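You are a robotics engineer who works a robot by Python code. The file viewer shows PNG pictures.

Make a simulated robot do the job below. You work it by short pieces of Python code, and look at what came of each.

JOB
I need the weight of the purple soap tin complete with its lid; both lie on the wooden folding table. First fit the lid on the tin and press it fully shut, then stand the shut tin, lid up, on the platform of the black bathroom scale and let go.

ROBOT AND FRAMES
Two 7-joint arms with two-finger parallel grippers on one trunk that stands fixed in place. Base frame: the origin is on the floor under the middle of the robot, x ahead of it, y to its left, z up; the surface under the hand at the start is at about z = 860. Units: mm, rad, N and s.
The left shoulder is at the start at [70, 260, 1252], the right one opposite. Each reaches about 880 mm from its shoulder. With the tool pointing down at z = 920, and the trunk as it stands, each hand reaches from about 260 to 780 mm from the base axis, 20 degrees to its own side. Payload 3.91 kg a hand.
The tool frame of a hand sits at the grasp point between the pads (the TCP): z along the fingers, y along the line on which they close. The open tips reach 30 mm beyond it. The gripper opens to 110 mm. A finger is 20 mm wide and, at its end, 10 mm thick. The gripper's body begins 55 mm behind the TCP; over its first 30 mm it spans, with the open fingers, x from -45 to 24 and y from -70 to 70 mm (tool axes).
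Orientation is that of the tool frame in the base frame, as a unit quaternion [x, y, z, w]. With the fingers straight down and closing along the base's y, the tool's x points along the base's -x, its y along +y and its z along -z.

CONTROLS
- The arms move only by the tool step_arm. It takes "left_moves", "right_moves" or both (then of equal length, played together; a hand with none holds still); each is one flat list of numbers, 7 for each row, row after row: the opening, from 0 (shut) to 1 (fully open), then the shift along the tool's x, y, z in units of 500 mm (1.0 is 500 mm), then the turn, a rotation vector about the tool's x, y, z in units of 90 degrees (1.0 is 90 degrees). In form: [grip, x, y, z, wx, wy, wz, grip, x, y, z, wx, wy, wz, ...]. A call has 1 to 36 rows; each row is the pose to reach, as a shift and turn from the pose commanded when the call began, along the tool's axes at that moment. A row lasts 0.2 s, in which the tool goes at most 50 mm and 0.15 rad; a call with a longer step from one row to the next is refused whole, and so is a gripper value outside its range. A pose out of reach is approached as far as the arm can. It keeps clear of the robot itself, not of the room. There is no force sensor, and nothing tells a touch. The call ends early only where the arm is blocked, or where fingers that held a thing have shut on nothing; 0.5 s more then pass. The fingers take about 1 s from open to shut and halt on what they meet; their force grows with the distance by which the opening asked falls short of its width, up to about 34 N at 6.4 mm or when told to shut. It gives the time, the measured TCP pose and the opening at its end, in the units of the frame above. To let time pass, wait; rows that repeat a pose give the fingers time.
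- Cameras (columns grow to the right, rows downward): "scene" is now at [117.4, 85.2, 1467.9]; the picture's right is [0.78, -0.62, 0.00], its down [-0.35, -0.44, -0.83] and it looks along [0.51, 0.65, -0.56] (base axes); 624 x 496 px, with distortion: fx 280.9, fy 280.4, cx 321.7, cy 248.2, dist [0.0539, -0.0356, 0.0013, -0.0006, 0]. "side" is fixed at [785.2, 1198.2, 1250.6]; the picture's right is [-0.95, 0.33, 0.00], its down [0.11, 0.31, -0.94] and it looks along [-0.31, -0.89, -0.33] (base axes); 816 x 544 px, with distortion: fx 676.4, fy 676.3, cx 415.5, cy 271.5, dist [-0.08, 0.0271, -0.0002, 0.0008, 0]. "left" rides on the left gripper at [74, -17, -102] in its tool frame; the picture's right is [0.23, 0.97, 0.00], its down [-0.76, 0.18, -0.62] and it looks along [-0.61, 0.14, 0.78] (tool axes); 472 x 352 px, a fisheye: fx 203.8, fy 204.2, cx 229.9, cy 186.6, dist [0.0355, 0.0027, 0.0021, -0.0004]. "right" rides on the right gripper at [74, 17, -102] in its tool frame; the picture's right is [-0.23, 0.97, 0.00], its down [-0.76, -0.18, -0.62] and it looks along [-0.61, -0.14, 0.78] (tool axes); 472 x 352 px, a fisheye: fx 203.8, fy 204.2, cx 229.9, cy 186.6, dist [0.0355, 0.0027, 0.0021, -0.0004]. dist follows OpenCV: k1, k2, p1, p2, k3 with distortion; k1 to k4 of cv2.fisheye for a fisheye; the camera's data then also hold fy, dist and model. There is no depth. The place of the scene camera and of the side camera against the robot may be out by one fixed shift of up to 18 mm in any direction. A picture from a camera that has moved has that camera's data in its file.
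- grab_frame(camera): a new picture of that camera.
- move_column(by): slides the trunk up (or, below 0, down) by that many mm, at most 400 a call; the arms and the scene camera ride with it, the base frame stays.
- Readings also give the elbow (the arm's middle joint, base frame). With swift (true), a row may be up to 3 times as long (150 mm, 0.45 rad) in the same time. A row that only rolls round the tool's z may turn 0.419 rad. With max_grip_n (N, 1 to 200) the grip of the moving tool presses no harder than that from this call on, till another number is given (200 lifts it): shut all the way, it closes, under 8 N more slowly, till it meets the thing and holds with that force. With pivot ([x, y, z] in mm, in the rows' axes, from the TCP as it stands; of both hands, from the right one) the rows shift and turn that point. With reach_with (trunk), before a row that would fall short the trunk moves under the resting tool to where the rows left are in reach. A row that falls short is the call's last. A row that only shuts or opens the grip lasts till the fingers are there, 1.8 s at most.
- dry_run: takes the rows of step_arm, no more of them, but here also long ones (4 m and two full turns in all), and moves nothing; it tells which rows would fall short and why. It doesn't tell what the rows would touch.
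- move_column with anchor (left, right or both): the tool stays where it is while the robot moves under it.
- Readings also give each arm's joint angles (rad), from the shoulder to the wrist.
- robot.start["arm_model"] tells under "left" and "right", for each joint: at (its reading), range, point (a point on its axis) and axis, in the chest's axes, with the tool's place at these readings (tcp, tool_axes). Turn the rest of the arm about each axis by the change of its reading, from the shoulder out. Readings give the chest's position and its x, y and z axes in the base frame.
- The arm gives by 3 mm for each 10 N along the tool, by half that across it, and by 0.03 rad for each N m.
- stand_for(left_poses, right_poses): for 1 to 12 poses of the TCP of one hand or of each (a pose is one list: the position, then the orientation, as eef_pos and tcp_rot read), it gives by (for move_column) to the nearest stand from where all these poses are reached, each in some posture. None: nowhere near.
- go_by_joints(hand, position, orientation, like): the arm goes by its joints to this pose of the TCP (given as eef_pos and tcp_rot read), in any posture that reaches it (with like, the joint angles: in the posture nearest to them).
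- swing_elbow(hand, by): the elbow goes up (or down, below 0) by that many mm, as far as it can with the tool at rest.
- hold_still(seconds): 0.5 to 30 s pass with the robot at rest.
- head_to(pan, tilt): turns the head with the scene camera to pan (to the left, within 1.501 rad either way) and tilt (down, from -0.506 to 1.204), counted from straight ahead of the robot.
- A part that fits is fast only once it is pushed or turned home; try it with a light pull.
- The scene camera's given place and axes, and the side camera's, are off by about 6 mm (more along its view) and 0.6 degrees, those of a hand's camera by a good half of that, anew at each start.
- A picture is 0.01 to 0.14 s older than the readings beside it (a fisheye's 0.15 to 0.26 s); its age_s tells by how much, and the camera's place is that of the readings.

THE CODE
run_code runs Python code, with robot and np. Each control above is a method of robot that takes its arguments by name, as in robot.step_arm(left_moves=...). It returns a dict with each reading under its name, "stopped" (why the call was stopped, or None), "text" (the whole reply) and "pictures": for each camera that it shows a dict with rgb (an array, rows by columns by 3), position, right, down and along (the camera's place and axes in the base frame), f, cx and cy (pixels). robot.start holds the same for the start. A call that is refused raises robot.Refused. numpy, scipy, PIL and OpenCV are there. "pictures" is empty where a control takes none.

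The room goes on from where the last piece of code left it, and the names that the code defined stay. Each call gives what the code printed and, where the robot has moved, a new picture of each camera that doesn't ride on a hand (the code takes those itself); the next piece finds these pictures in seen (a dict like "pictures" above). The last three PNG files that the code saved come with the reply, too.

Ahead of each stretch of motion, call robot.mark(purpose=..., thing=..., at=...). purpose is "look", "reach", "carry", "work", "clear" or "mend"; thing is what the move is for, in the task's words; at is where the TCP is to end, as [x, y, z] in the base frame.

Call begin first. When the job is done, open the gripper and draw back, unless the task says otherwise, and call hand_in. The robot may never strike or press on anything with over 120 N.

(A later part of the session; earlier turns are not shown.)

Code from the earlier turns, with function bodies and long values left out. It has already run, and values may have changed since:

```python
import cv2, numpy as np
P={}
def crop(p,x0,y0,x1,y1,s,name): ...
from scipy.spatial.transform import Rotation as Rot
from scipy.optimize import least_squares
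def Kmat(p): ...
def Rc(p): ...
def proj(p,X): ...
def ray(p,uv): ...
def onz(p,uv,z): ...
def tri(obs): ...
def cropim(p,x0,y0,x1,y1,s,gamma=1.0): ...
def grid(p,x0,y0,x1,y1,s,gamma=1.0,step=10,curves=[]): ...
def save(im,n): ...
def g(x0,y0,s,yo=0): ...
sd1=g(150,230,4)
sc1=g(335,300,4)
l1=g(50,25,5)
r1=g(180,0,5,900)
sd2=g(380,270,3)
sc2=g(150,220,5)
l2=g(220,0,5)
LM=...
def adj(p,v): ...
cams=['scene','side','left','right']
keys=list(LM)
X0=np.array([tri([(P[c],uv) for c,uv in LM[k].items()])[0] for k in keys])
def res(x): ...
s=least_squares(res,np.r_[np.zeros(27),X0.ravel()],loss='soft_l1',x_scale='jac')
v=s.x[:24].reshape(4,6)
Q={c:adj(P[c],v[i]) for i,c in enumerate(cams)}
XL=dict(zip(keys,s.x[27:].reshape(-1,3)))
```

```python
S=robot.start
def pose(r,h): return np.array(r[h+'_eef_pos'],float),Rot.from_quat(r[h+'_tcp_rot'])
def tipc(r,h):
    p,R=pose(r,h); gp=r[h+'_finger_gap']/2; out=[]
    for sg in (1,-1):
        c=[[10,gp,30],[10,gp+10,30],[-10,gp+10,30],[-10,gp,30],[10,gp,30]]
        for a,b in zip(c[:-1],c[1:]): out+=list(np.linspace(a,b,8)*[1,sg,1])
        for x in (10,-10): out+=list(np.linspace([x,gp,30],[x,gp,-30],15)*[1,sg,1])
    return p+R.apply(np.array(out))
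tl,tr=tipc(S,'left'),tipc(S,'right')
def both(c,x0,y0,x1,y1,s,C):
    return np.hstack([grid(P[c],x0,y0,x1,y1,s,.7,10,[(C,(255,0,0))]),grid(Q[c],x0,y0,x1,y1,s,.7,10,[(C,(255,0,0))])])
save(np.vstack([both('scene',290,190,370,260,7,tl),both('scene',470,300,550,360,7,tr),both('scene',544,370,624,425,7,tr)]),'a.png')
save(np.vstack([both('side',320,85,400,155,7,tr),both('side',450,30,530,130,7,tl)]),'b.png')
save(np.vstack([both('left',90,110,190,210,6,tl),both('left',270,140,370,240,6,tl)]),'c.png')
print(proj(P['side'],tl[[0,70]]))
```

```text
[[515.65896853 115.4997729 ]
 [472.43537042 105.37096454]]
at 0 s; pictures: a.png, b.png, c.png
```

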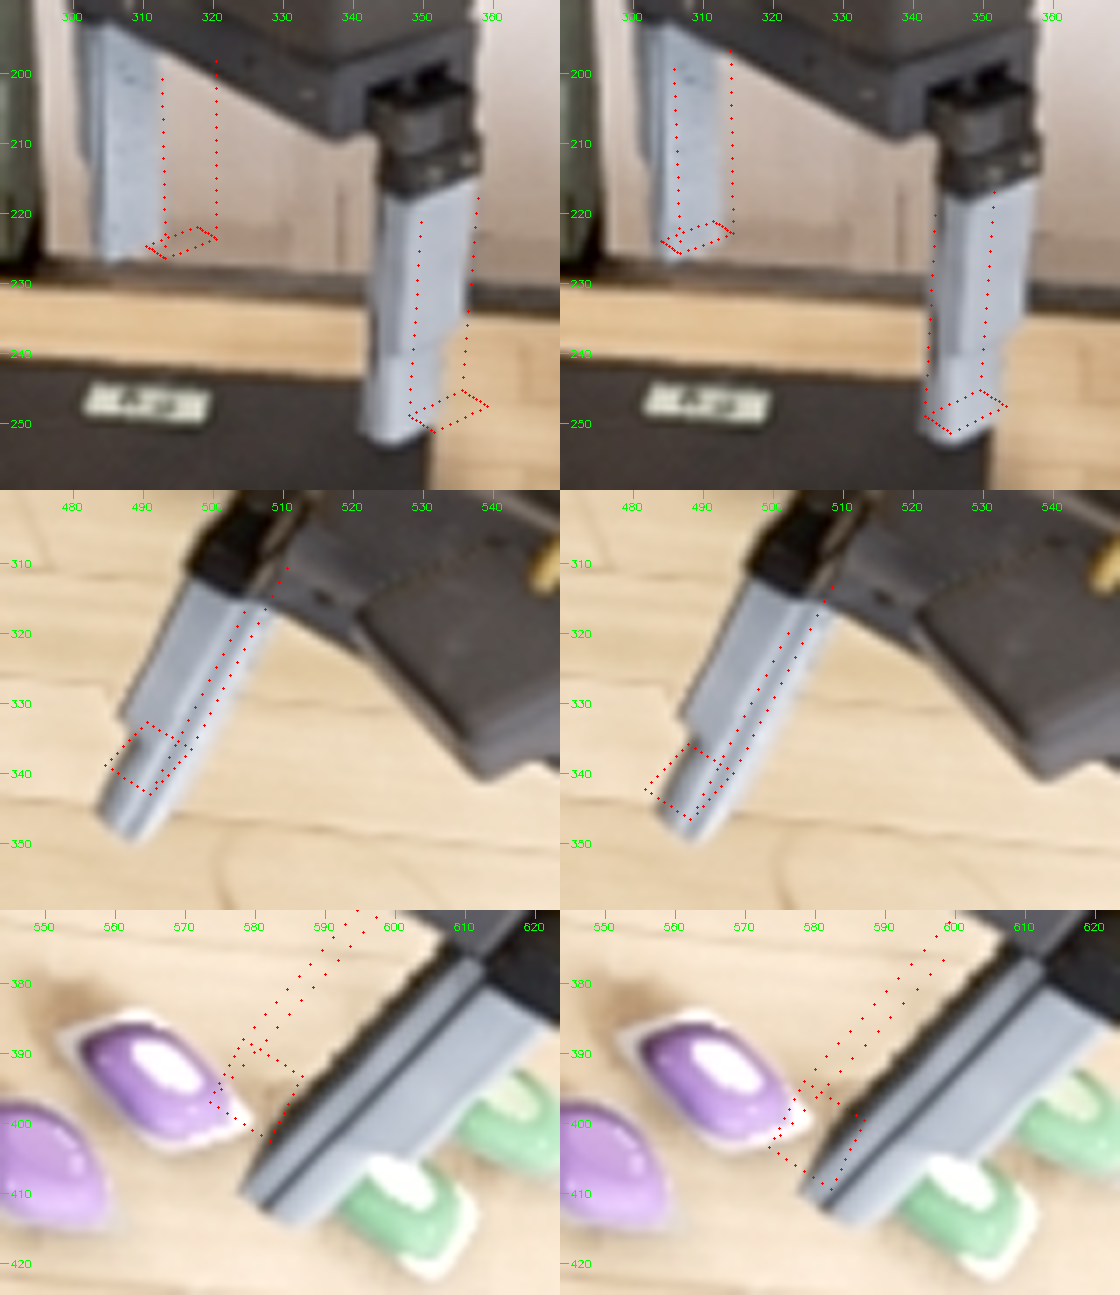

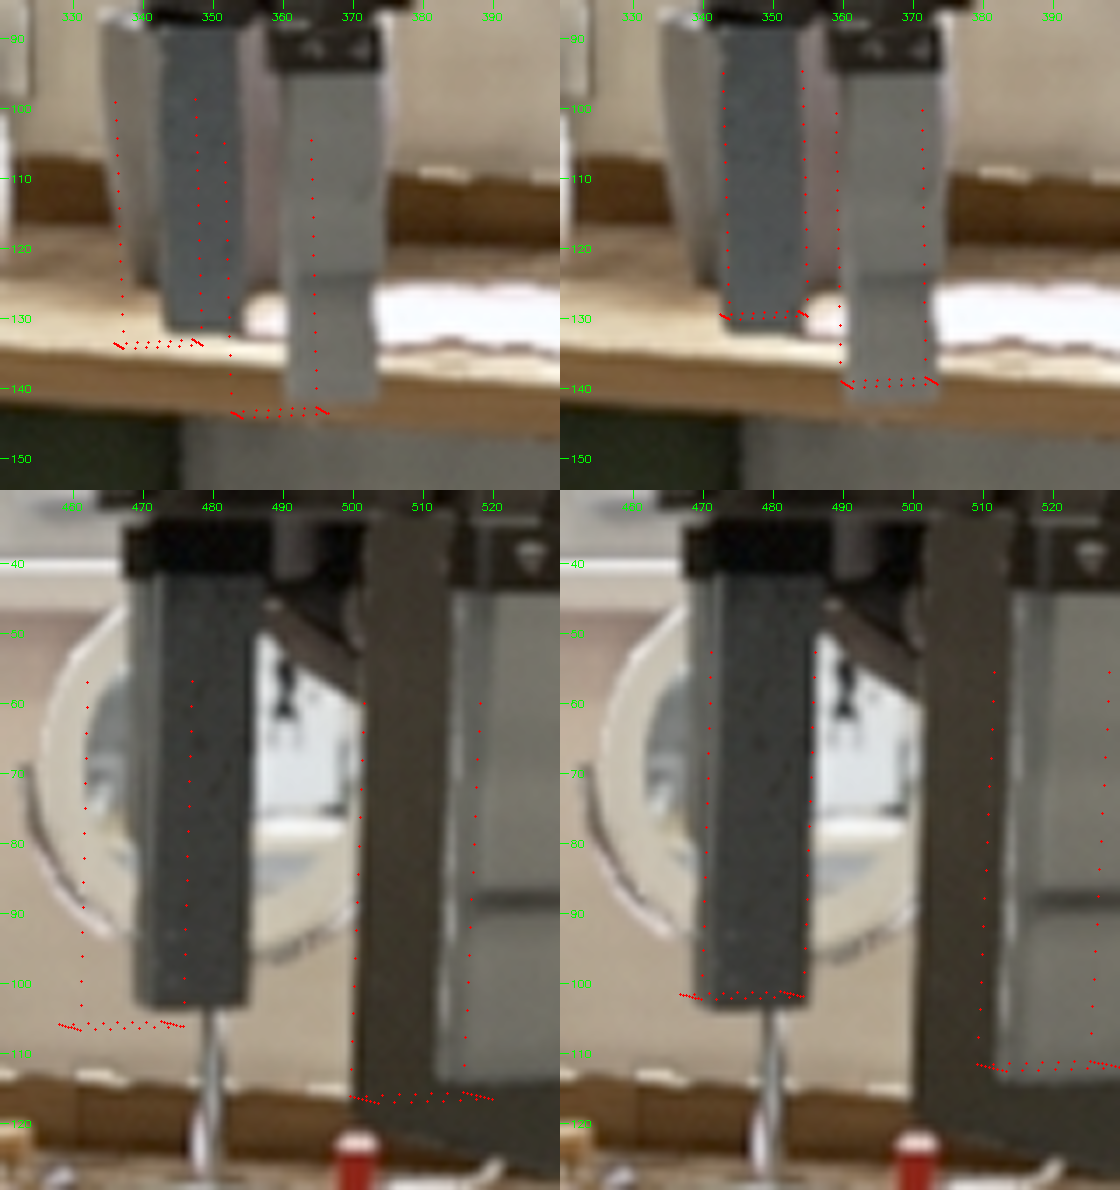

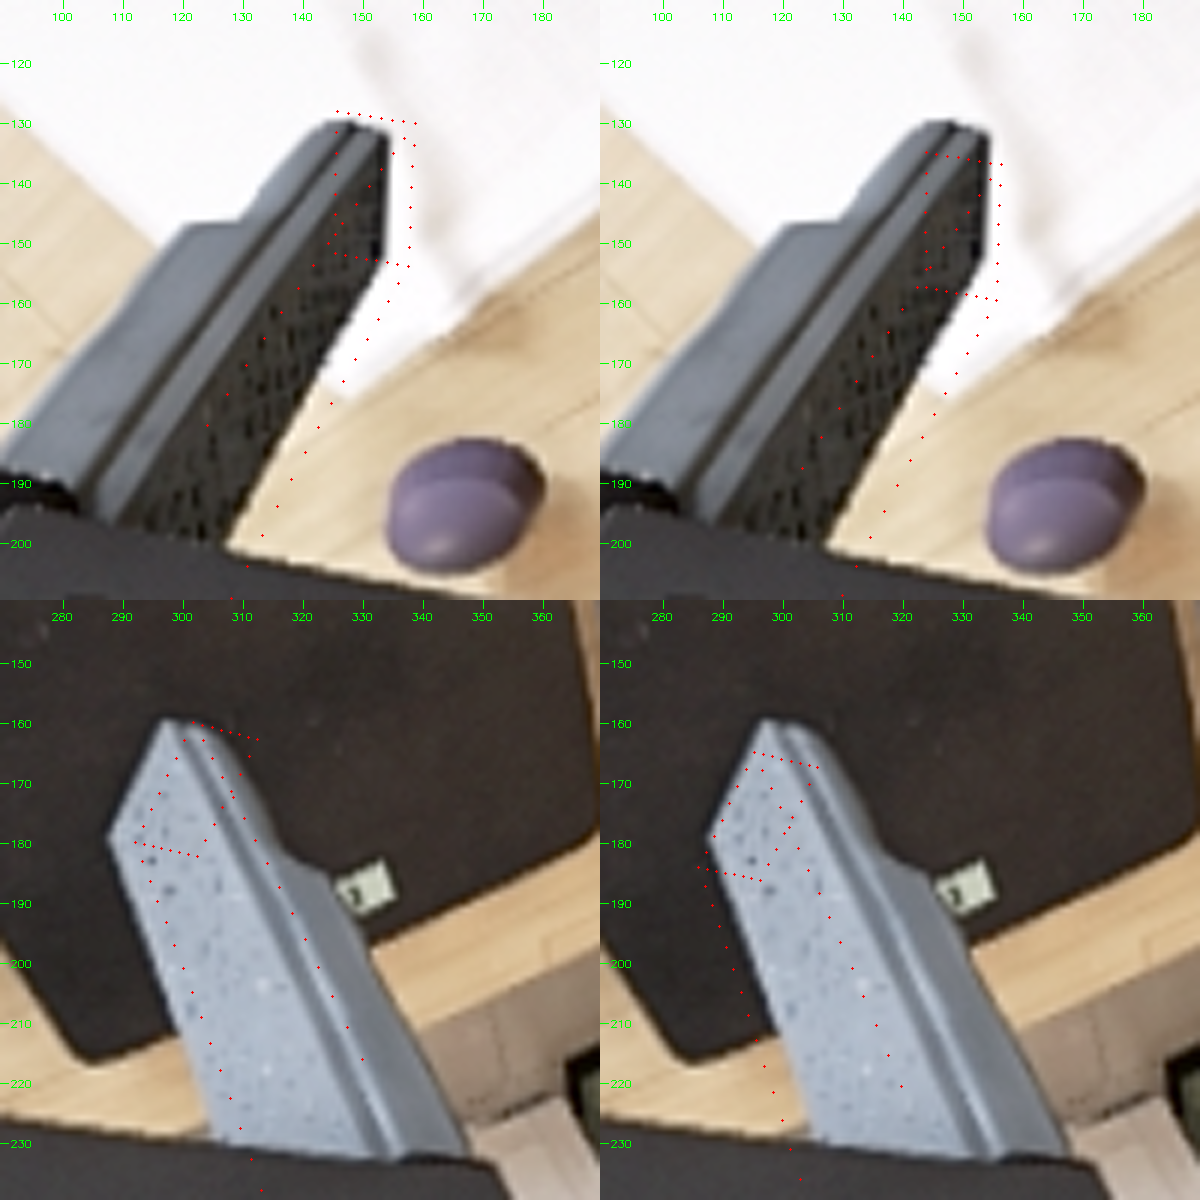

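```python
save(np.vstack([both('right',100,140,200,240,6,tr),both('right',280,100,380,200,6,tr)]),'c.png')
```

```text
at 0 s; pictures: c.png
```

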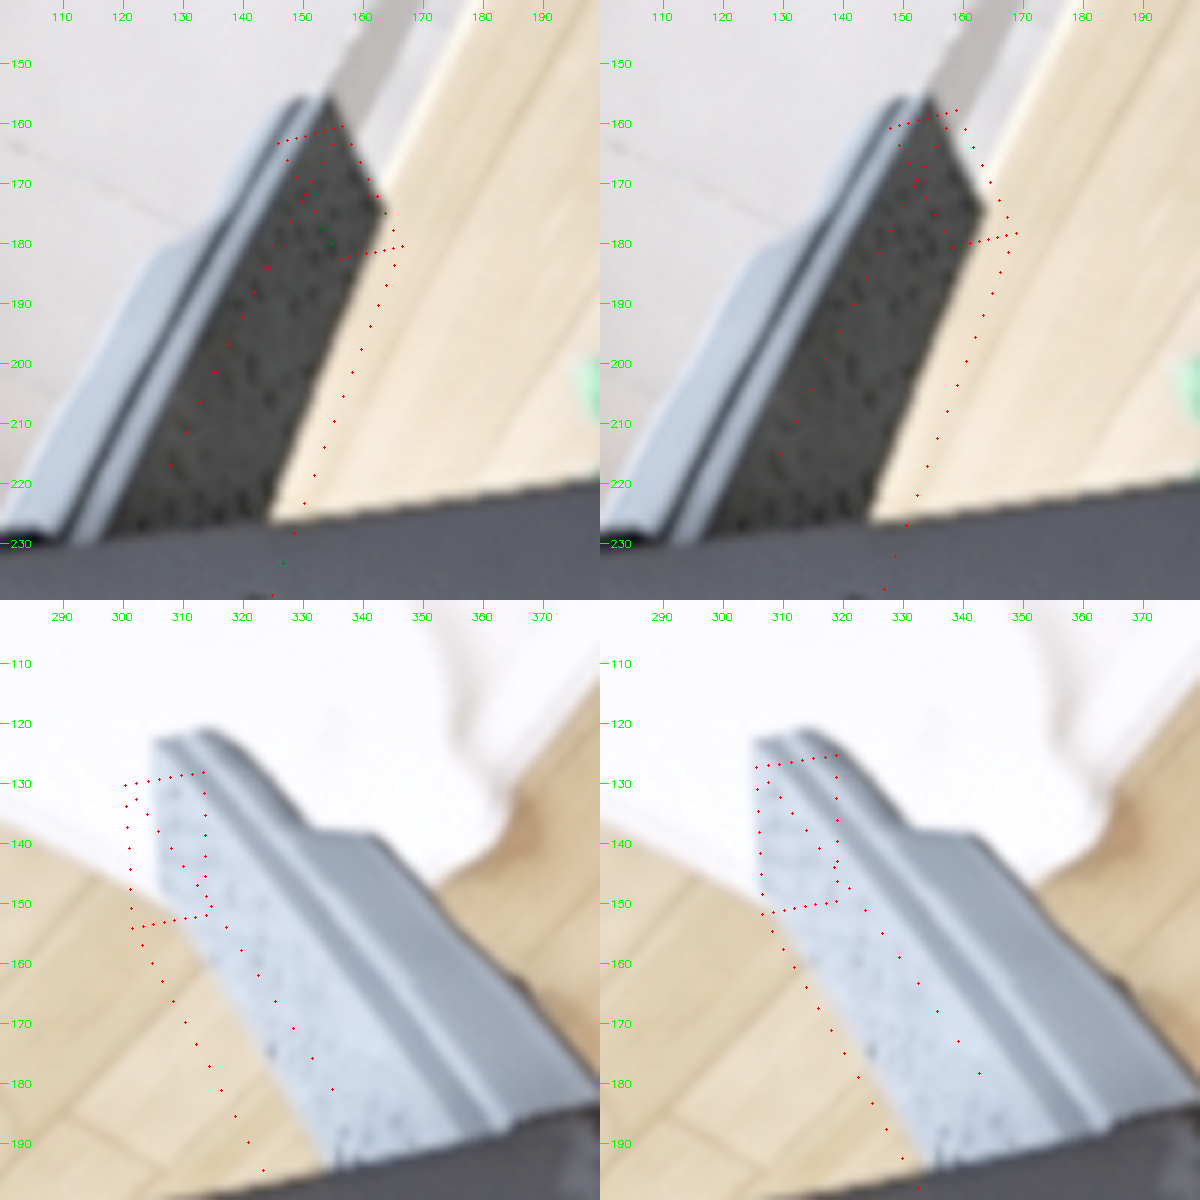

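```python
# (cam, hand, sx, sy, outer, uv)
FT=[('left','left',1,-1,0,(154,131.5)),('left','left',-1,-1,0,(153.3,152.7)),('left','left',1,1,0,(296.7,159.2)),('left','left',-1,1,0,(287.2,179)),
('right','right',1,-1,0,(154.5,155.3)),('right','right',-1,-1,0,(164,174.5)),('right','right',1,1,0,(305,122.6)),('right','right',-1,1,0,(305.8,146.5)),
('scene','left',1,1,0,(304.7,227.2)),('scene','left',-1,1,0,(312,224.5)),('scene','left',1,-1,1,(344.7,253)),('scene','left',-1,-1,1,(352,250.3)),('scene','left',1,-1,0,(341,251)),
('scene','right',1,1,1,(483,345.5)),('scene','right',1,1,0,(489,350)),('scene','right',1,-1,0,(577.5,409.5)),('scene','right',1,-1,1,(585.5,415)),
('side','right',-1,-1,0,(343.5,132)),('side','right',1,-1,0,(354.3,131.8)),('side','right',-1,1,1,(361,142.3)),('side','right',1,1,1,(373.3,142)),
('side','left',-1,-1,0,(471,103.4)),('side','left',1,-1,0,(485,103.3)),('side','left',-1,1,1,(515,114))]
def res2(x):
    v=x[:24].reshape(4,6); sh=x[24:27]; w,tz,th=x[27:30]; X=x[30:].reshape(-1,3); r=[]
    Q={c:adj(P[c],v[i]) for i,c in enumerate(cams)}
    for k,Xk in zip(keys,X):
        for c,uv in LM[k].items(): r+=list((proj(Q[c],Xk)[0]-uv)/0.4)
    for c,h,sx,sy,o,uv in FT:
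        p,R=pose(S,h); r+=list((proj(Q[c],p+R.apply([sx*w,sy*(55+o*th),tz]))[0]-uv)/0.6)
    for i in (0,1): r+=list((v[i,:3]-sh)/4)+list(v[i,3:]/0.007)
    for i in (2,3): r+=list(v[i,:3]/2.5)+list(v[i,3:]/0.005)
    r+=list(sh/10)+[(w-10)/1,(tz-30)/0.7,(th-10)/1]
    zt=np.array([X[keys.index(k),2] for k in ['J1','J2','J3','J4']]); r+=list((zt-zt.mean())/0.5)
    zt=np.array([X[keys.index(k),2] for k in ['A','C','D','Y','Y2','Bl','Bl2','Bl3']]); r+=list((zt-zt.mean())/1.0)
    return np.array(r)
s=least_squares(res2,np.r_[np.zeros(27),10,30,10,X0.ravel()],loss='huber',f_scale=2,x_scale='jac')
np.set_printoptions(suppress=True,linewidth=160)
V=s.x[:24].reshape(4,6); print(V.round(4),s.x[24:30],s.cost)
Q={c:adj(P[c],V[i]) for i,c in enumerate(cams)}
XL=dict(zip(keys,s.x[30:].reshape(-1,3)))
for k in keys: print(k,XL[k].round(1),[(proj(Q[c],XL[k])[0]-uv).round(1).tolist() for c,uv in LM[k].items()])
w,tz,th=s.x[27:30]
for c,h,sx,sy,o,uv in FT:
    p,R=pose(S,h); print(c,h,(proj(Q[c],p+R.apply([sx*w,sy*(55+o*th),tz]))[0]-uv).round(1))
```

```text
[[ 0.  0.  0.  0. -0. -0.]
 [ 0. -0. -0.  0. -0.  0.]
 [-0.  0.  0.  0.  0.  0.]
 [ 0. -0.  0. -0. -0. -0.]] [ 0.  0.  0. 10. 30. 10.] 1976.8606131729912
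A [351.5 244.3 861.2] [[1.3, -1.9], [3.5, 0.1], [-1.6, -10.4]]
B [529.1 444.8 865.3] [[-3.6, -0.0], [2.5, -2.3], [2.2, -4.0], [-0.3, -1.7]]
C [712.6 289.1 861. ] [[-1.6, -0.0], [0.7, -2.1], [0.0, -2.9]]
D [559.5  84.2 859.3] [[-2.4, 1.8], [-0.3, -6.1], [-1.0, -4.0], [-1.4, -0.8]]
p1 [684.6  41.  866.5] [[-1.7, 1.7], [-1.0, -4.7], [-1.4, -2.7], [-0.8, -0.3]]
p2 [741.5  25.5 866.2] [[-1.3, 1.6], [-1.0, -4.5], [-1.2, -2.3], [-0.9, -0.4]]
J1 [574.  441.1 861.9] [[-3.8, -1.7], [1.3, -2.4], [0.3, 0.6]]
J2 [612.6 478.6 861.6] [[-3.8, -2.2], [1.5, -2.1], [-0.1, 0.4]]
Y [309.6 707.  858.4] [[-1.1, 2.4], [4.4, -0.5], [4.3, -4.1]]
Y2 [105.1 522.7 861.4] [[2.9, -0.7], [1.9, 0.3]]
Bl [381.6 788.4 859.6] [[-3.5, 2.2], [3.5, -0.3], [4.4, -3.4]]
Bl2 [ 580.8 1011.9  828.2] [[2.4, 1.0], [3.0, -0.4]]
Bl3 [ 199.1 1015.6  822.1] [[2.0, 2.0], [3.1, 0.5]]
s1 [484.2 683.7 883.1] [[-2.8, 0.2], [3.3, -0.5], [4.2, -3.7]]
s2 [460.5 716.8 882.7] [[-3.2, 0.7], [3.3, -0.4], [4.4, -3.6]]
logo [463.  616.1 883.5] [[-3.2, 0.3], [3.2, -0.9], [4.1, -4.4]]
d1 [599.6 797.9 882.5] [[-2.7, -0.6], [2.8, -0.3], [3.5, -2.7]]
d2 [617.6 817.1 884.6] [[-2.6, -1.0], [2.9, 0.1], [3.8, -2.2]]
J3 [270.4 576.5 858.9] [[-6.3, 0.5], [3.0, -3.8]]
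J4 [312.5 619.6 859.8] [[-6.0, 0.2], [3.1, -3.7]]
left left [ 4.6 -1.5]
left left [4.1 1.1]
left left [5.  0.7]
left left [4.8 0.9]
right right [2.2 5.2]
right right [2.5 5.9]
right right [-4.8  7.7]
right right [-4.4  7.6]
scene left [ 8.4 -0.8]
scene left [ 8.4 -0.9]
scene left [ 6.8 -1.8]
scene left [ 7.1 -2.8]
scene left [ 6.9 -2.1]
scene right [ 1.6 -6.6]
scene right [ 2. -7.]
scene right [ -4.1 -12.7]
scene right [ -3.6 -12.6]
side right [-6.4  2.3]
side right [-6.   1.9]
side right [-7.   1.9]
side right [-7.   1.6]
side left [-10.    3.2]
side left [-9.4  2.8]
side left [-11.5   3.1]
at 0 s; pictures: none, as the robot has not moved
```

```python
s=least_squares(res2,np.r_[np.zeros(27),10,30,10,X0.ravel()],method='lm')
s=least_squares(res2,s.x,loss='soft_l1',f_scale=2,x_scale='jac')
V=s.x[:24].reshape(4,6); print(V.round(4),s.x[24:30],s.cost)
Q={c:adj(P[c],V[i]) for i,c in enumerate(cams)}
XL=dict(zip(keys,s.x[30:].reshape(-1,3)))
for k in keys: print(k,XL[k].round(1),[(proj(Q[c],XL[k])[0]-uv).round(1).tolist() for c,uv in LM[k].items()])
w,tz,th=s.x[27:30]
for c,h,sx,sy,o,uv in FT:
    p,R=pose(S,h); print(c,h,(proj(Q[c],p+R.apply([sx*w,sy*(55+o*th),tz]))[0]-uv).round(1))
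```

```text
[[24.7655  9.4846 -9.87   -0.0043 -0.0019 -0.0028]
 [13.63   -6.6344 -2.6572  0.0006 -0.0018 -0.0037]
 [-1.7241  4.5282  2.4425 -0.0026  0.001  -0.0053]
 [ 6.844  -3.1389 -3.4627  0.0038 -0.0032  0.0011]] [17.32389107  1.16019221 -5.68590624  9.45439365 29.92185282 10.13094292] 45.79583773114444
A [370.  252.3 859.5] [[0.2, -0.1], [0.4, -0.1], [0.1, -0.0]]
B [538.5 444.4 863.6] [[-0.8, -0.0], [-0.3, -0.1], [0.0, -0.2], [0.2, -0.8]]
C [722.1 288.8 859.9] [[-0.1, -0.0], [-0.2, 0.0], [-0.1, -0.1]]
D [567.4  84.9 860.3] [[-0.5, 0.2], [-0.2, -0.2], [-0.5, -0.0], [-0.2, -0.4]]
p1 [691.9  41.9 867.4] [[0.2, 0.3], [0.0, 0.1], [-0.4, 0.3], [0.2, 0.2]]
p2 [748.7  26.6 866.9] [[0.4, 0.4], [0.2, -0.1], [-0.1, 0.3], [0.1, 0.2]]
J1 [581.8 440.9 857.9] [[0.2, 0.1], [-0.2, -0.0], [0.1, 0.4]]
J2 [620.9 479.1 857.8] [[0.2, -0.1], [0.1, 0.1], [-0.2, 0.3]]
Y [323.  704.7 859.2] [[0.3, -0.2], [0.4, 0.2], [-0.2, 0.4]]
Y2 [129.1 525.4 860.4] [[-0.2, 0.2], [-0.3, -0.0]]
Bl [393.5 786.  859.8] [[-0.2, 0.0], [-0.4, 0.1], [0.5, -0.1]]
Bl2 [572.5 965.2 859.9] [[-0.1, 0.1], [-0.1, 0.1]]
Bl3 [218.4 962.4 860. ] [[-0.1, 0.2], [-0.0, 0.1]]
s1 [495.8 682.4 881.9] [[0.0, -0.0], [0.2, 0.1], [0.2, -0.0]]
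s2 [472.  715.1 881.9] [[-0.1, -0.0], [-0.0, 0.1], [0.2, -0.0]]
logo [474.1 615.5 882.5] [[-0.2, -0.0], [-0.2, 0.1], [0.3, -0.2]]
d1 [611.7 795.7 881.2] [[0.1, 0.0], [0.4, -0.3], [-0.1, -0.1]]
d2 [629.8 814.6 882.9] [[0.1, 0.0], [0.6, 0.2], [0.1, 0.1]]
J3 [278.1 578.1 857.8] [[-0.1, -0.1], [0.2, -0.1]]
J4 [320.8 620.7 858.2] [[-0.0, 0.2], [-0.1, -0.1]]
left left [ 0.4 -0.3]
left left [0.4 0.5]
left left [-0.9  0.4]
left left [-0.2 -0.6]
right right [ 0.1 -0.5]
right right [0.4 0.3]
right right [-0.5  0.2]
right right [-0.2  0.2]
scene left [ 0.5 -0.3]
scene left [ 0.4 -0.3]
scene left [-0.3  0.3]
scene left [ 0.  -0.7]
scene left [-0.4 -0.3]
scene right [-0.1  0.5]
scene right [0.7 0.6]
scene right [-1.  -0.5]
scene right [0.1 0.2]
side right [0.  0.1]
side right [-0.2 -0.2]
side right [ 0.5 -0.4]
side right [-0.3 -0.7]
side left [0.1 0.2]
side left [-0.1 -0.2]
side left [ 0.6 -0.3]
at 0 s; pictures: none, as the robot has not moved
```

```python
def ell(cx,cy,z,a,b,th,n=200,e=2):
    t=np.linspace(0,2*np.pi,n,endpoint=False)
    u=a*np.sign(np.cos(t))*abs(np.cos(t))**(2/e); v=b*np.sign(np.sin(t))*abs(np.sin(t))**(2/e)
    return np.c_[cx+u*np.cos(th)-v*np.sin(th),cy+u*np.sin(th)+v*np.cos(th),np.full(n,z)]
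def sdist(poly,pts):
    A=poly;B=np.roll(poly,-1,0);D=B-A; out=[]
    area=np.sum(A[:,0]*B[:,1]-A[:,1]*B[:,0])
    for q in pts:
        t=np.clip(((q-A)*D).sum(1)/np.maximum((D*D).sum(1),1e-12),0,1); E=q-(A+t[:,None]*D); d=np.hypot(*E.T); i=d.argmin()
        out.append(d[i]*-np.sign(area)*np.sign(D[i,0]*E[i,1]-D[i,1]*E[i,0]))
    return np.array(out)
a_=g(520,300,7); b_=g(263,298,11); c_=g(245,38,9)
rim={'side':[a_(*q) for q in [(87,187),(285,88),(482,185),(270,295),(150,121),(400,107),(140,265),(400,266),(460,143),(105,152)]],
'scene':[b_(*q) for q in [(310,73),(230,98),(165,160),(127,250),(150,355),(230,386),(320,355),(385,275),(408,180),(375,103)]],
'left':[c_(*q) for q in [(240,60),(150,92),(97,220),(130,350),(210,445),(320,487),(410,435),(448,320),(410,175),(330,90)]]}
f=lambda x:np.concatenate([sdist(proj(Q[c],ell(*x)),np.array(rim[c])) for c in rim])
s=least_squares(f,[380,530,910,45,32,0.6]); T=s.x; print(T,np.degrees(T[5]),s.fun.round(1))
from scipy.spatial import ConvexHull
def lidpts(x,n=120):
    cx,cy,a,b,th,h,a2,b2,hd=x; z0=ZT
    L=[ell(cx,cy,z0,a,b,th,n),ell(cx,cy,z0+h,a2,b2,th,n)]
    for k in (.85,.7,.5,.3,.1): L.append(ell(cx,cy,z0+h+hd*(1-k*k),a2*k,b2*k,th,n))
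    return L
def hull(uv): return uv[ConvexHull(uv).vertices]
ZT=858.5
a2_=lambda X,Y:g(188,295,7)(X-560,Y); b2_=lambda X,Y:g(412,278,11)(X-550,Y); c2_=lambda X,Y:g(138,165,9)(X-540,Y)
sil={'side':[a2_(*q) for q in [(615,365),(622,300),(635,228),(700,190),(790,162),(900,180),(995,222),(1028,300),(1056,372),(1010,412),(930,435),(850,441),(740,432),(660,408)]],
'scene':[b2_(*q) for q in [(638,272),(665,225),(705,178),(790,161),(900,178),(980,222),(1004,280),(1003,350),(950,388),(870,395),(760,375),(680,335)]],
'left':[c2_(*q) for q in [(686,290),(697,225),(740,183),(820,160),(890,175),(928,235),(905,290),(860,340),(780,367),(715,350)]]}
sho={'side':[a2_(*q) for q in [(700,295),(760,308),(870,313),(950,298),(1000,275)]],'scene':[b2_(*q) for q in [(690,245),(750,282),(850,305),(940,303)]],'left':[c2_(*q) for q in [(730,237),(800,220),(860,230),(890,262)]]}
def fl(x):
    L=lidpts(x); r=[]
    for c in sil:
        r+=list(sdist(hull(proj(Q[c],np.vstack(L))),np.array(sil[c])))+list(0.7*sdist(proj(Q[c],L[1]),np.array(sho[c])))
    return np.array(r)
s=least_squares(fl,[765,345,47,35,-1,25,40,30,10]); Ld=s.x; print(Ld,np.degrees(Ld[4]),s.fun.round(1))
cv=[(ell(*T,n=50),(255,0,0)),(np.vstack(lidpts(Ld,50)[:2]),(255,0,0))]
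save(np.hstack([grid(Q['side'],520,300,600,385,7,.6,10,cv),grid(Q['side'],188,295,268,380,7,.6,10,cv)]),'a.png')
save(np.hstack([grid(Q['scene'],263,298,313,348,11,.6,10,cv),grid(Q['scene'],412,278,462,328,11,.6,10,cv)]),'b.png')
save(np.hstack([grid(Q['left'],245,38,305,98,9,.6,10,cv),grid(Q['left'],138,165,198,225,9,.6,10,cv)]),'c.png')
```

```text
[381.18236214 531.38338322 907.74534032  46.65875219  32.926585     0.72176703] 41.354204847401896 [-0.3  0.1  0.1  0.3 -0.2 -0.3 -0.1 -0.4 -0.4 -0.1  0.5  0.1 -0.3 -0.5 -0.2 -0.4 -0.6 -1.1 -0.9 -0.3  0.2  0.2  1.   1.   0.6  0.3 -0.5  0.1  0.6  0.5]
[770.81310925 345.49523925  46.10507922  32.90506865  -0.77032235  23.10138029  39.60594141  27.08385343  14.19793548] -44.13621941120372 [-0.   0.1  0.4 -0.3  0.2 -0.2  0.4 -0.8 -0.  -0.3 -0.2 -0.2 -0.1  0.1  0.1 -0.   0.  -0.3 -0.2  0.2  0.1  0.3  0.2  0.1 -0.1 -0.1 -0.   0.2  0.1  0.1  0.
  0.3 -0.  -0.3 -0.4  0.  -0.   0.   0.3  0.5  0.3 -0.  -0.4 -0.6 -0.7  0.5  0.3  0.5  0.3]
at 0 s; pictures: a.png, b.png, c.png
```

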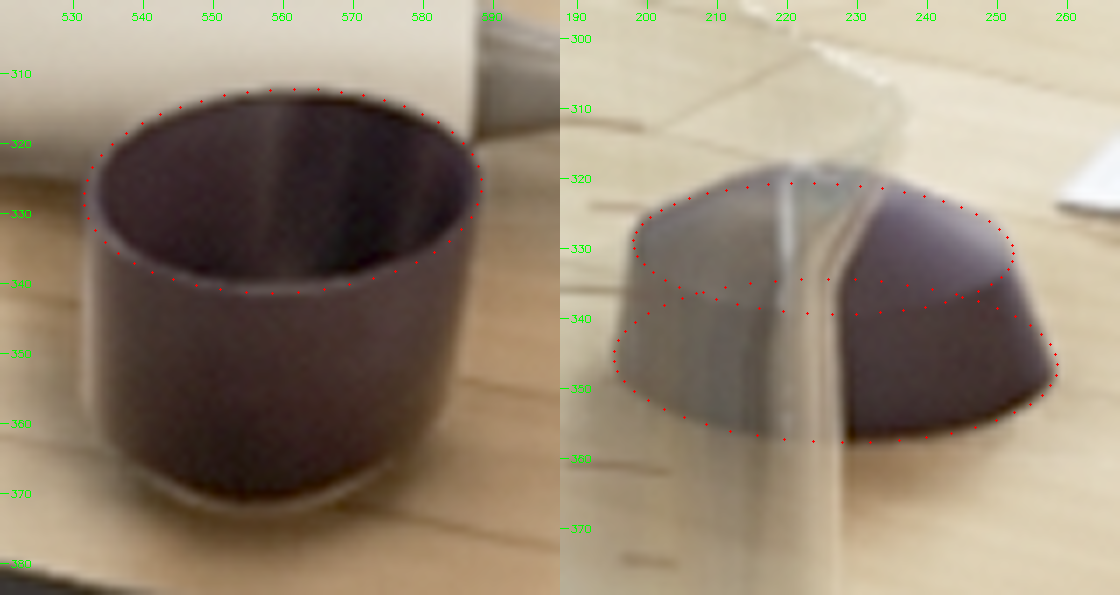

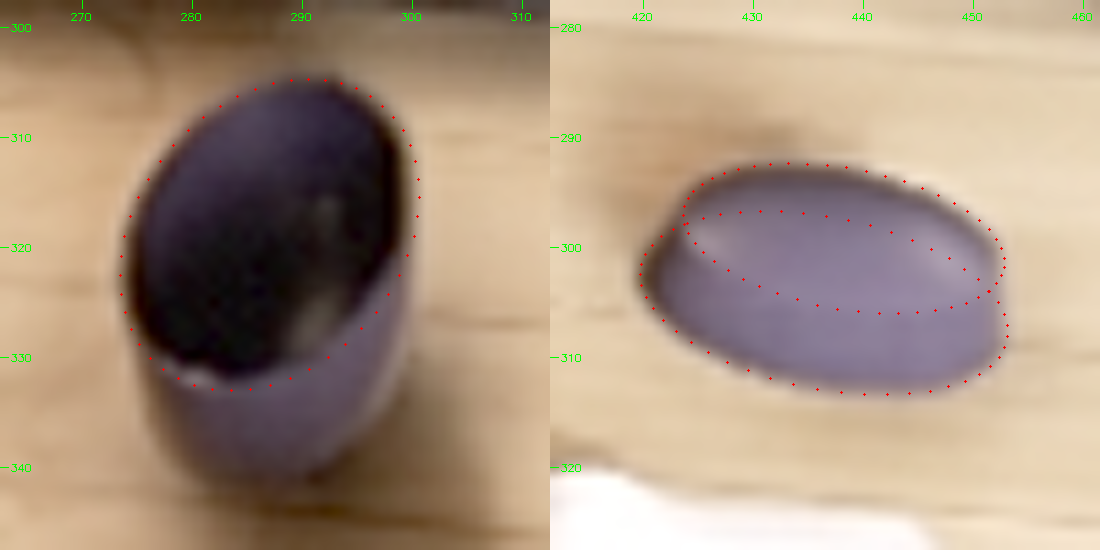

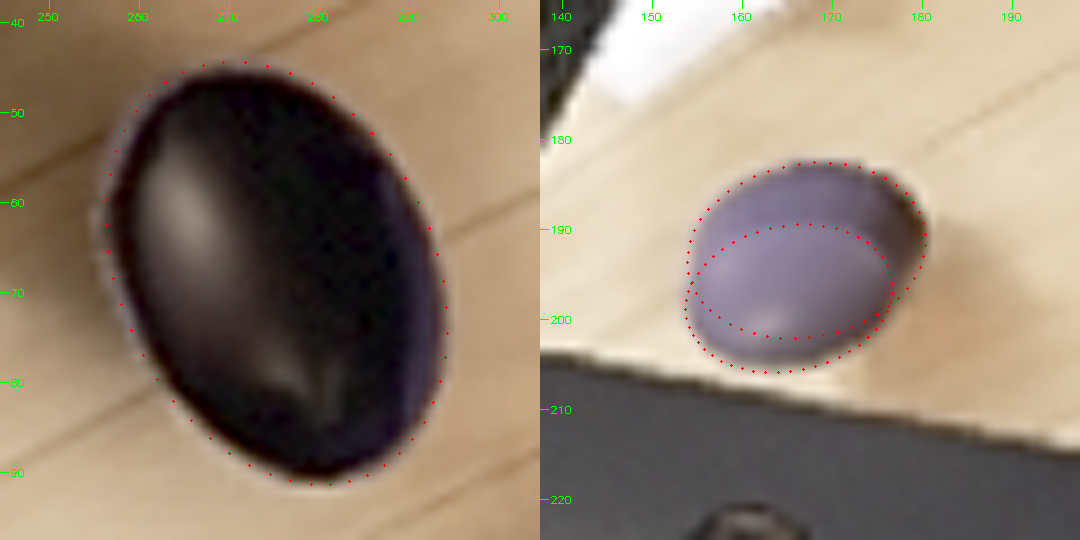

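```python
def fl2(x):
    global ZT
    ZT=x[-1]; return fl(x[:-1])
s=least_squares(fl2,np.r_[Ld,859]); print(s.x.round(2),s.cost, np.sqrt(np.diag(np.linalg.inv(s.jac.T@s.jac)))*0.4)
Ld2=s.x.copy()
def down(yaw): return Rot.from_euler('z',yaw,degrees=True)*Rot.from_quat([0,1,0,0])
def rows_for(p0,R0,wps):
    out=[]
    for gp,p,R in wps:
        out+=[float(gp)]+list(R0.inv().apply(np.array(p,float)-p0)/500)+list((R0.inv()*R).as_rotvec()/(np.pi/2))
    return [float(x) for x in out]
pl,Rl=pose(S,'left'); pr,Rr=pose(S,'right')
for y1,y2 in [(-44,41)]:
    w=[(1,[771,345,1000],down(y1)),(1,[771,345,890],down(y1)),(1,[771,345,1000],down(y1)),(1,[570,440,1000],down((y1+y2)/2)),(1,[381,531,1000],down(y2)),(1,[381,531,930],down(y2)),(1,[381,531,900],down(y2)),(1,[540,700,1000],down(y2)),(1,[540,700,930],down(y2))]
    print(robot.dry_run(left_moves=rows_for(pl,Rl,w))['text'])
    print(robot.stand_for(left_poses=[list(map(float,p))+list(R.as_quat()) for _,p,R in w])['text'])
print(onz(Q['scene'],[sc2(500,365),sc2(997,408),sc2(1010,122),sc2(622,98)],882))
print('jug',onz(Q['scene'],[[391,261]],859),onz(Q['side'],[[178,450]],859))
```

```text
[770.8  345.53  46.13  33.01  -0.77  23.    39.6   27.07  14.2  858.61] 2.005955903944406 [0.20511632 0.31689093 0.45161233 0.55631919 0.01790301 0.45018223 0.45350784 0.48567583 0.79060173 0.38629664]
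left hand would fall short: row 1, 2, 3, 4, 9 (row 1: joint 1, 2 at its end (1 is at the shoulder); short by 184.0 mm and 0.367 rad; another posture of the arm reaches the last pose; with reach_with the robot looks for a place from which the rows are in reach)
by: None
[[358.92576241 702.96829553 882.        ]
 [563.63393569 495.71530119 882.        ]
 [774.00113043 706.08935406 882.        ]
 [564.62656175 912.92225981 882.        ]]
jug [[832.99713332 564.19548391 859.        ]] [[836.96002369 577.62974186 859.        ]]
at 0 s; pictures: scene, side
```

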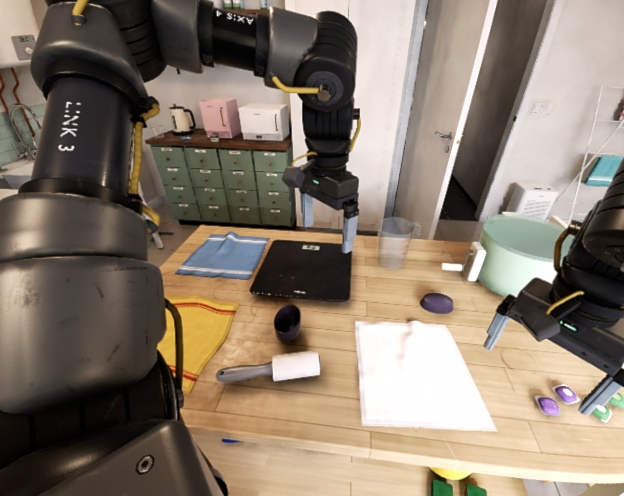

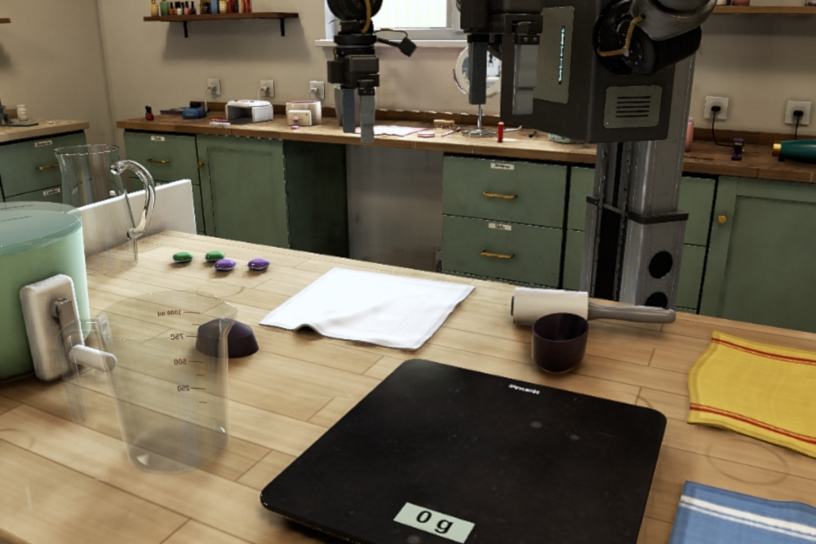

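```python
AM=S['arm_model']['left']; q0=np.array(AM['at']); rng=np.array(AM['range']); pts=np.array(AM['point']); axs=np.array(AM['axis']); axs/=np.linalg.norm(axs,axis=1)[:,None]
def fk(q,chz=1252.4):
    R=np.eye(3); t=np.zeros(3); J=[]
    for i in range(7):
        J.append(R@pts[i]+t)
        Ri=Rot.from_rotvec(axs[i]*(q[i]-q0[i])).as_matrix()
        t=t+R@(pts[i]-Ri@pts[i]); R=R@Ri
    o=np.array([0,0,chz])
    return R@np.array(AM['tcp'])+t+o,Rot.from_matrix(R@np.array(AM['tool_axes']).T),np.array(J)+o
def ik(p,R,chz,qi,wq=0.3):
    def f(q):
        a,b,_=fk(q,chz); return np.r_[a-p,300*(b*R.inv()).as_rotvec(),wq*(q-qi)]
    s=least_squares(f,np.clip(qi,rng[:,0]+.04,rng[:,1]-.04),bounds=(rng[:,0]+.03,rng[:,1]-.03))
    return s.x,np.linalg.norm(s.fun[:6])
def lean(yaw,al): return down(yaw)*Rot.from_euler('y',-al,degrees=True)
print(lean(-44,15).apply([0,0,1]))
for dz in (-60,-100,-140,-180):
  for al in (10,14,18,22,26):
    R=lean(-44,al); tip=np.array([771,345.5,863]); p=tip-R.apply([0,0,30])
    q=q0.copy()
    for t in np.linspace(0,1,6)[1:]:
        q,e=ik((pl+[0,0,dz])*(1-t)+p*t,lean(-44*t,al*t),1252.4+dz,q)
    print(dz,al,round(e,1),q.round(2),fk(q,1252.4+dz)[2][3].round())
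print('crank',tri([(Q['scene'],np.array([442,266.])),(Q['side'],np.array([108,362.]))]),tri([(Q['scene'],np.array([462,267.])),(Q['side'],np.array([76,352.]))]))
print('roller',tri([(Q['scene'],sc2(730,733)),(Q['left'],np.array([225,29.]))]))
```

```text
[ 0.18617884 -0.17979082 -0.96592583]
-60 10 132.5 [-1.12  2.54  0.55  1.39 -0.49  0.38  1.74] [ 370.  462. 1308.]
-60 14 122.9 [-1.12  2.54  0.52  1.38 -0.41  0.38  1.76] [ 370.  463. 1307.]
-60 18 114.3 [-1.12  2.54  0.48  1.38 -0.34  0.37  1.79] [ 369.  463. 1306.]
-60 22 107.0 [-1.12  2.54  0.45  1.39 -0.25  0.37  1.82] [ 369.  464. 1306.]
-60 26 101.0 [-1.12  2.54  0.41  1.39 -0.17  0.35  1.84] [ 369.  465. 1305.]
-100 10 116.8 [-1.12  2.54  0.63  1.33 -0.59  0.42  1.69] [ 370.  460. 1269.]
-100 14 106.0 [-1.12  2.54  0.6   1.33 -0.51  0.42  1.72] [ 370.  461. 1269.]
-100 18 96.2 [-1.12  2.54  0.56  1.33 -0.43  0.43  1.75] [ 370.  462. 1268.]
-100 22 87.4 [-1.12  2.54  0.52  1.33 -0.34  0.43  1.78] [ 370.  463. 1267.]
-100 26 80.0 [-1.12  2.54  0.48  1.33 -0.25  0.42  1.82] [ 369.  464. 1266.]
-140 10 105.4 [-1.12  2.54  0.72  1.28 -0.7   0.45  1.63] [ 371.  458. 1232.]
-140 14 93.4 [-1.12  2.54  0.69  1.27 -0.63  0.46  1.66] [ 370.  459. 1231.]
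-140 18 82.2 [-1.12  2.54  0.65  1.27 -0.54  0.47  1.7 ] [ 370.  460. 1230.]
-140 22 72.0 [-1.12  2.54  0.61  1.27 -0.45  0.48  1.73] [ 370.  461. 1229.]
-140 26 62.9 [-1.12  2.54  0.57  1.26 -0.35  0.48  1.77] [ 370.  462. 1228.]
-180 10 98.3 [-1.12  2.54  0.83  1.22 -0.84  0.46  1.56] [ 371.  457. 1194.]
-180 14 85.5 [-1.12  2.54  0.8   1.21 -0.76  0.49  1.59] [ 371.  457. 1194.]
-180 18 73.2 [-1.12  2.54  0.76  1.21 -0.68  0.51  1.62] [ 371.  458. 1193.]
-180 22 61.5 [-1.12  2.54  0.72  1.2  -0.59  0.53  1.66] [ 371.  458. 1192.]
-180 26 50.7 [-1.12  2.54  0.68  1.2  -0.48  0.54  1.7 ] [ 370.  459. 1191.]
crank (array([908.23935558, 419.76982696, 890.88668616]), [array([ 0.4, -0.4]), array([1.2, 1. ])]) (array([949.56115394, 376.60119395, 891.62690648]), [array([-0.1,  0.1]), array([-0.3, -0.2])])
roller (array([332.57475115, 424.66887424, 878.82461578]), [array([-0.1,  0. ]), array([-0.1,  0.1])])
at 0 s; pictures: none, as the robot has not moved
```

```python
import time
def rv(a,th):
    K=np.array([[0,-a[2],a[1]],[a[2],0,-a[0]],[-a[1],a[0],0]]); return np.eye(3)+np.sin(th)*K+(1-np.cos(th))*K@K
TCP0=np.array(AM['tcp']); TA0=Rot.from_matrix(np.array(AM['tool_axes']).T).as_matrix()
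def fkj(q,chz):
    R=np.eye(3); t=np.zeros(3); J=[];A=[]
    for i in range(7):
        J.append(R@pts[i]+t);A.append(R@axs[i])
        Ri=rv(axs[i],q[i]-q0[i]); t=t+R@(pts[i]-Ri@pts[i]); R=R@Ri
    o=np.array([0,0,chz]); return R@TCP0+t+o,R@TA0,np.array(J)+o,np.array(A)
def ik(p,R,chz,qi,wq=0.3,m=0.03):
    Rm=R.as_matrix()
    def f(q):
        a,b,_,_=fkj(q,chz); return np.r_[a-p,300*Rot.from_matrix(b@Rm.T).as_rotvec(),wq*(q-qi)]
    def jac(q):
        a,b,J,A=fkj(q,chz); return np.vstack([np.cross(A,a-J).T,300*A.T,wq*np.eye(7)])
    s=least_squares(f,np.clip(qi,rng[:,0]+m+.01,rng[:,1]-m-.01),jac,bounds=(rng[:,0]+m,rng[:,1]-m),max_nfev=60)
    return s.x,np.linalg.norm(s.fun[:6])
rs=np.random.RandomState(0); t0=time.time()
for dz in (0,-80,-160):
  for al in (0,6,12,18,24):
    R=lean(-44,al); tip=np.array([771,345.5,863]); p=tip-R.apply([0,0,30])
    sol=sorted([ik(p,R,1252.4+dz,rs.uniform(rng[:,0],rng[:,1]),0.1) for i in range(10)],key=lambda a:a[1])
    for q,e in sol[:2]: print(dz,al,round(e,1),q.round(2),fkj(q,1252.4+dz)[2][3].round())
print(time.time()-t0)
```

```text
0 0 30.6 [ 1.25  0.12  0.04  0.18  0.   -1.38 -0.89] [ 436.  305. 1163.]
0 0 30.6 [ 1.25  0.12  0.04  0.18  0.   -1.38 -0.89] [ 436.  305. 1163.]
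0 6 19.1 [ 1.24  0.13  0.13  0.18  0.   -1.33 -0.94] [ 434.  314. 1161.]
0 6 19.1 [ 1.24  0.13  0.13  0.18  0.   -1.33 -0.94] [ 434.  314. 1161.]
0 12 8.6 [ 1.23  0.15  0.24  0.18  0.   -1.28 -1.  ] [ 432.  323. 1158.]
0 12 8.6 [ 1.23  0.15  0.24  0.18  0.   -1.28 -1.  ] [ 432.  323. 1158.]
0 18 6.3 [ 1.42  0.21 -2.54  0.24 -0.48  0.94  1.6 ] [ 435.  322. 1170.]
0 18 6.3 [ 1.42  0.21 -2.54  0.24 -0.48  0.94  1.6 ] [ 435.  322. 1170.]
0 24 0.0 [ 1.1   0.2   0.39  0.39 -0.44 -1.28 -0.72] [ 411.  347. 1111.]
0 24 0.0 [ 1.4   0.25 -2.35  0.22 -0.55  0.88  1.44] [ 432.  332. 1167.]
-80 0 18.2 [ 1.36  0.12  0.03  0.18  0.   -1.51 -0.89] [ 443.  305. 1124.]
-80 0 18.2 [ 1.36  0.12  0.03  0.18  0.   -1.51 -0.89] [ 443.  305. 1124.]
-80 6 6.4 [ 1.36  0.14  0.12  0.18  0.   -1.47 -0.93] [ 442.  315. 1123.]
-80 6 6.4 [ 1.36  0.14  0.12  0.18  0.   -1.47 -0.93] [ 442.  315. 1123.]
-80 12 0.0 [ 1.24  0.15  0.23  0.41 -0.17 -1.54 -0.83] [ 433.  324. 1081.]
-80 12 0.0 [ 1.24  0.12  0.22  0.43  0.12 -1.55 -1.08] [ 434.  312. 1081.]
-80 18 0.0 [ 1.22  0.21  0.31  0.42 -0.62 -1.47 -0.47] [ 425.  348. 1073.]
-80 18 0.0 [ 1.19  0.18  0.35  0.5  -0.52 -1.52 -0.56] [ 424.  339. 1061.]
-80 24 0.0 [ 1.09  0.08  0.46  0.75  0.02 -1.61 -1.11] [ 416.  303. 1024.]
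-80 24 0.0 [ 1.58  0.32 -2.16  0.41 -0.86  0.73  1.23] [ 437.  356. 1157.]
-160 0 13.4 [ 1.47  0.12  0.01  0.18  0.   -1.63 -0.89] [ 446.  306. 1087.]
-160 0 13.4 [ 1.47  0.12  0.01  0.18  0.   -1.63 -0.89] [ 446.  306. 1087.]
-160 6 1.4 [ 1.47  0.14  0.1   0.18  0.   -1.59 -0.92] [ 445.  316. 1087.]
-160 6 1.4 [ 1.47  0.14  0.1   0.18  0.   -1.59 -0.92] [ 445.  316. 1087.]
-160 12 0.0 [ 1.4   0.09  0.15  0.35  0.54 -1.63 -1.43] [ 446.  300. 1061.]
-160 12 0.0 [ 1.32  0.15  0.26  0.51 -0.28 -1.71 -0.72] [ 438.  324. 1027.]
-160 18 0.0 [ 1.55  0.11  0.43  0.06  0.84 -1.34 -1.78] [ 445.  314. 1113.]
-160 18 0.0 [ 1.75  0.25 -2.54  0.46 -0.75  0.99  1.49] [ 439.  338. 1135.]
-160 24 0.0 [ 1.36  0.29  0.32  0.32 -1.05 -1.43 -0.08] [ 428.  376. 1048.]
-160 24 0.0 [ 1.72  0.33 -2.18  0.44 -0.99  0.78  1.2 ] [ 435.  358. 1129.]
3.3935835361480713
at 0 s; pictures: none, as the robot has not moved
```

```python
qu=np.array([1.75,0.25,-2.5,0.46,-0.75,0.99,1.49])
for dz in (-100,-140,-180,-220):
  for al in (8,10,12,14,16):
    R=lean(-44,al); tip=np.array([771,345.5,863]); p=tip-R.apply([0,0,30])
    q,e=ik(p,R,1252.4+dz,qu,0.1,0.04)
    print(dz,al,round(e,1),q.round(2),fkj(q,1252.4+dz)[2][3].round())
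R=lean(-44,15); p=np.array([771,345.5,863])-R.apply([0,0,30]); qp,e=ik(p,R,1092.4,qu,0.1,0.04)
for t in np.linspace(0,1,11):
    a,b,J,_=fkj(q0*(1-t)+qp*t,1252.4); print(round(t,1),a.round(),b[:,2].round(2),J[3].round())
q=qp
for tip,yaw in [([760,355,940],-40),([660,400,960],-20),([570,440,960],0),([470,490,960],20),([381,531,950],41),([381,531,900],41),([450,600,950],41),([540,680,925],41),([565,704,925],41)]:
    R=lean(yaw,15); q,e=ik(np.array(tip)-R.apply([0,0,30]),R,1092.4,q,0.3,0.05); print(tip,round(e,1),q.round(2),fkj(q,1092.4)[2][3].round())
for al in (6,10,12,14,16,20):
    R=lean(-44,al); p=np.array([771,345.5,863])-R.apply([0,0,30])
    print(al,robot.stand_for(left_poses=[list(map(float,p))+list(R.as_quat())])['text'])
```

```text
-100 8 26.0 [ 1.64  0.18 -2.53  0.37 -0.9   0.91  1.38] [ 446.  309. 1154.]
-100 10 20.2 [ 1.64  0.19 -2.53  0.36 -0.87  0.93  1.39] [ 446.  312. 1152.]
-100 12 14.6 [ 1.63  0.19 -2.53  0.35 -0.83  0.95  1.41] [ 445.  315. 1150.]
-100 14 9.0 [ 1.63  0.2  -2.53  0.34 -0.79  0.96  1.43] [ 445.  319. 1147.]
-100 16 3.4 [ 1.62  0.21 -2.53  0.33 -0.75  0.98  1.45] [ 444.  322. 1144.]
-140 8 27.2 [ 1.71  0.18 -2.53  0.4  -0.96  0.93  1.35] [ 445.  310. 1141.]
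-140 10 21.4 [ 1.71  0.19 -2.53  0.39 -0.93  0.95  1.36] [ 445.  314. 1139.]
-140 12 15.6 [ 1.71  0.2  -2.53  0.39 -0.89  0.96  1.38] [ 444.  317. 1137.]
-140 14 9.9 [ 1.7   0.21 -2.53  0.38 -0.86  0.98  1.4 ] [ 444.  320. 1135.]
-140 16 4.2 [ 1.69  0.22 -2.53  0.37 -0.82  1.    1.41] [ 443.  323. 1133.]
-180 8 30.5 [ 1.78  0.18 -2.53  0.43 -1.02  0.95  1.32] [ 442.  311. 1127.]
-180 10 24.6 [ 1.78  0.19 -2.53  0.42 -0.99  0.96  1.33] [ 442.  315. 1126.]
-180 12 18.8 [ 1.78  0.2  -2.53  0.42 -0.96  0.98  1.35] [ 441.  318. 1124.]
-180 14 12.9 [ 1.77  0.21 -2.53  0.41 -0.92  1.    1.37] [ 441.  322. 1122.]
-180 16 7.1 [ 1.77  0.22 -2.53  0.4  -0.88  1.01  1.38] [ 441.  325. 1120.]
-220 8 35.7 [ 1.85  0.19 -2.53  0.46 -1.07  0.96  1.29] [ 437.  313. 1113.]
-220 10 29.7 [ 1.85  0.2  -2.53  0.45 -1.04  0.97  1.31] [ 437.  316. 1112.]
-220 12 23.8 [ 1.85  0.21 -2.53  0.45 -1.01  0.99  1.32] [ 436.  319. 1110.]
-220 14 17.9 [ 1.84  0.21 -2.53  0.44 -0.98  1.01  1.34] [ 436.  323. 1109.]
-220 16 12.0 [ 1.84  0.22 -2.53  0.43 -0.94  1.03  1.36] [ 436.  326. 1107.]
0.0 [ 440.  454. 1197.] [ 0.  0. -1.] [ 202.  522. 1493.]
0.1 [ 416.  548. 1177.] [ 0.1  -0.19 -0.98] [ 138.  579. 1447.]
0.2 [ 389.  609. 1117.] [ 0.21 -0.36 -0.91] [  97.  617. 1377.]
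0.3 [ 378.  626. 1029.] [ 0.28 -0.52 -0.81] [  88.  637. 1295.]
0.4 [390. 599. 938.] [ 0.29 -0.64 -0.71] [ 113.  635. 1216.]
0.5 [422. 542. 864.] [ 0.24 -0.74 -0.63] [ 166.  614. 1156.]
0.6 [467. 475. 819.] [ 0.14 -0.78 -0.61] [ 236.  576. 1124.]
0.7 [523. 420. 807.] [ 0.03 -0.75 -0.66] [ 311.  524. 1125.]
0.8 [593. 385. 834.] [-0.02 -0.63 -0.77] [ 377.  462. 1158.]
0.9 [677. 368. 912.] [ 0.02 -0.43 -0.9 ] [ 423.  394. 1215.]
1.0 [ 759.  350. 1051.] [ 0.2  -0.18 -0.96] [ 442.  323. 1288.]
[760, 355, 940] 9.6 [ 1.88  0.23 -2.52  0.45 -1.02  1.    1.36] [ 432.  330. 1181.]
[660, 400, 960] 0.0 [ 2.17  0.63 -2.31  1.27 -1.09  0.49  1.88] [ 345.  465. 1255.]
[570, 440, 960] 0.0 [ 2.33  0.87 -2.29  1.68 -1.21  0.28  2.32] [ 274.  534. 1258.]
[470, 490, 960] 0.0 [ 2.54  1.1  -2.34  1.99 -1.42  0.17  2.69] [ 196.  587. 1238.]
[381, 531, 950] 60.2 [ 2.66  1.19 -2.52  2.06 -1.42  0.13  2.95] [ 164.  605. 1219.]
[381, 531, 900] 42.1 [ 2.59  1.29 -2.52  2.11 -1.42  0.01  2.95] [ 156.  618. 1183.]
[450, 600, 950] 21.8 [ 2.59  1.18 -2.52  1.74 -1.42  0.1   2.7 ] [ 176.  602. 1218.]
[540, 680, 925] 0.0 [ 2.29  1.   -2.52  1.15 -1.24  0.28  2.36] [ 251.  569. 1218.]
[565, 704, 925] 0.0 [ 2.16  0.91 -2.52  0.88 -1.21  0.41  2.24] [ 289.  547. 1209.]
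6 by: None
10 by: None
12 by: None
14 by: None
16 by: None
20 by: None
at 0 s; pictures: scene, side
```

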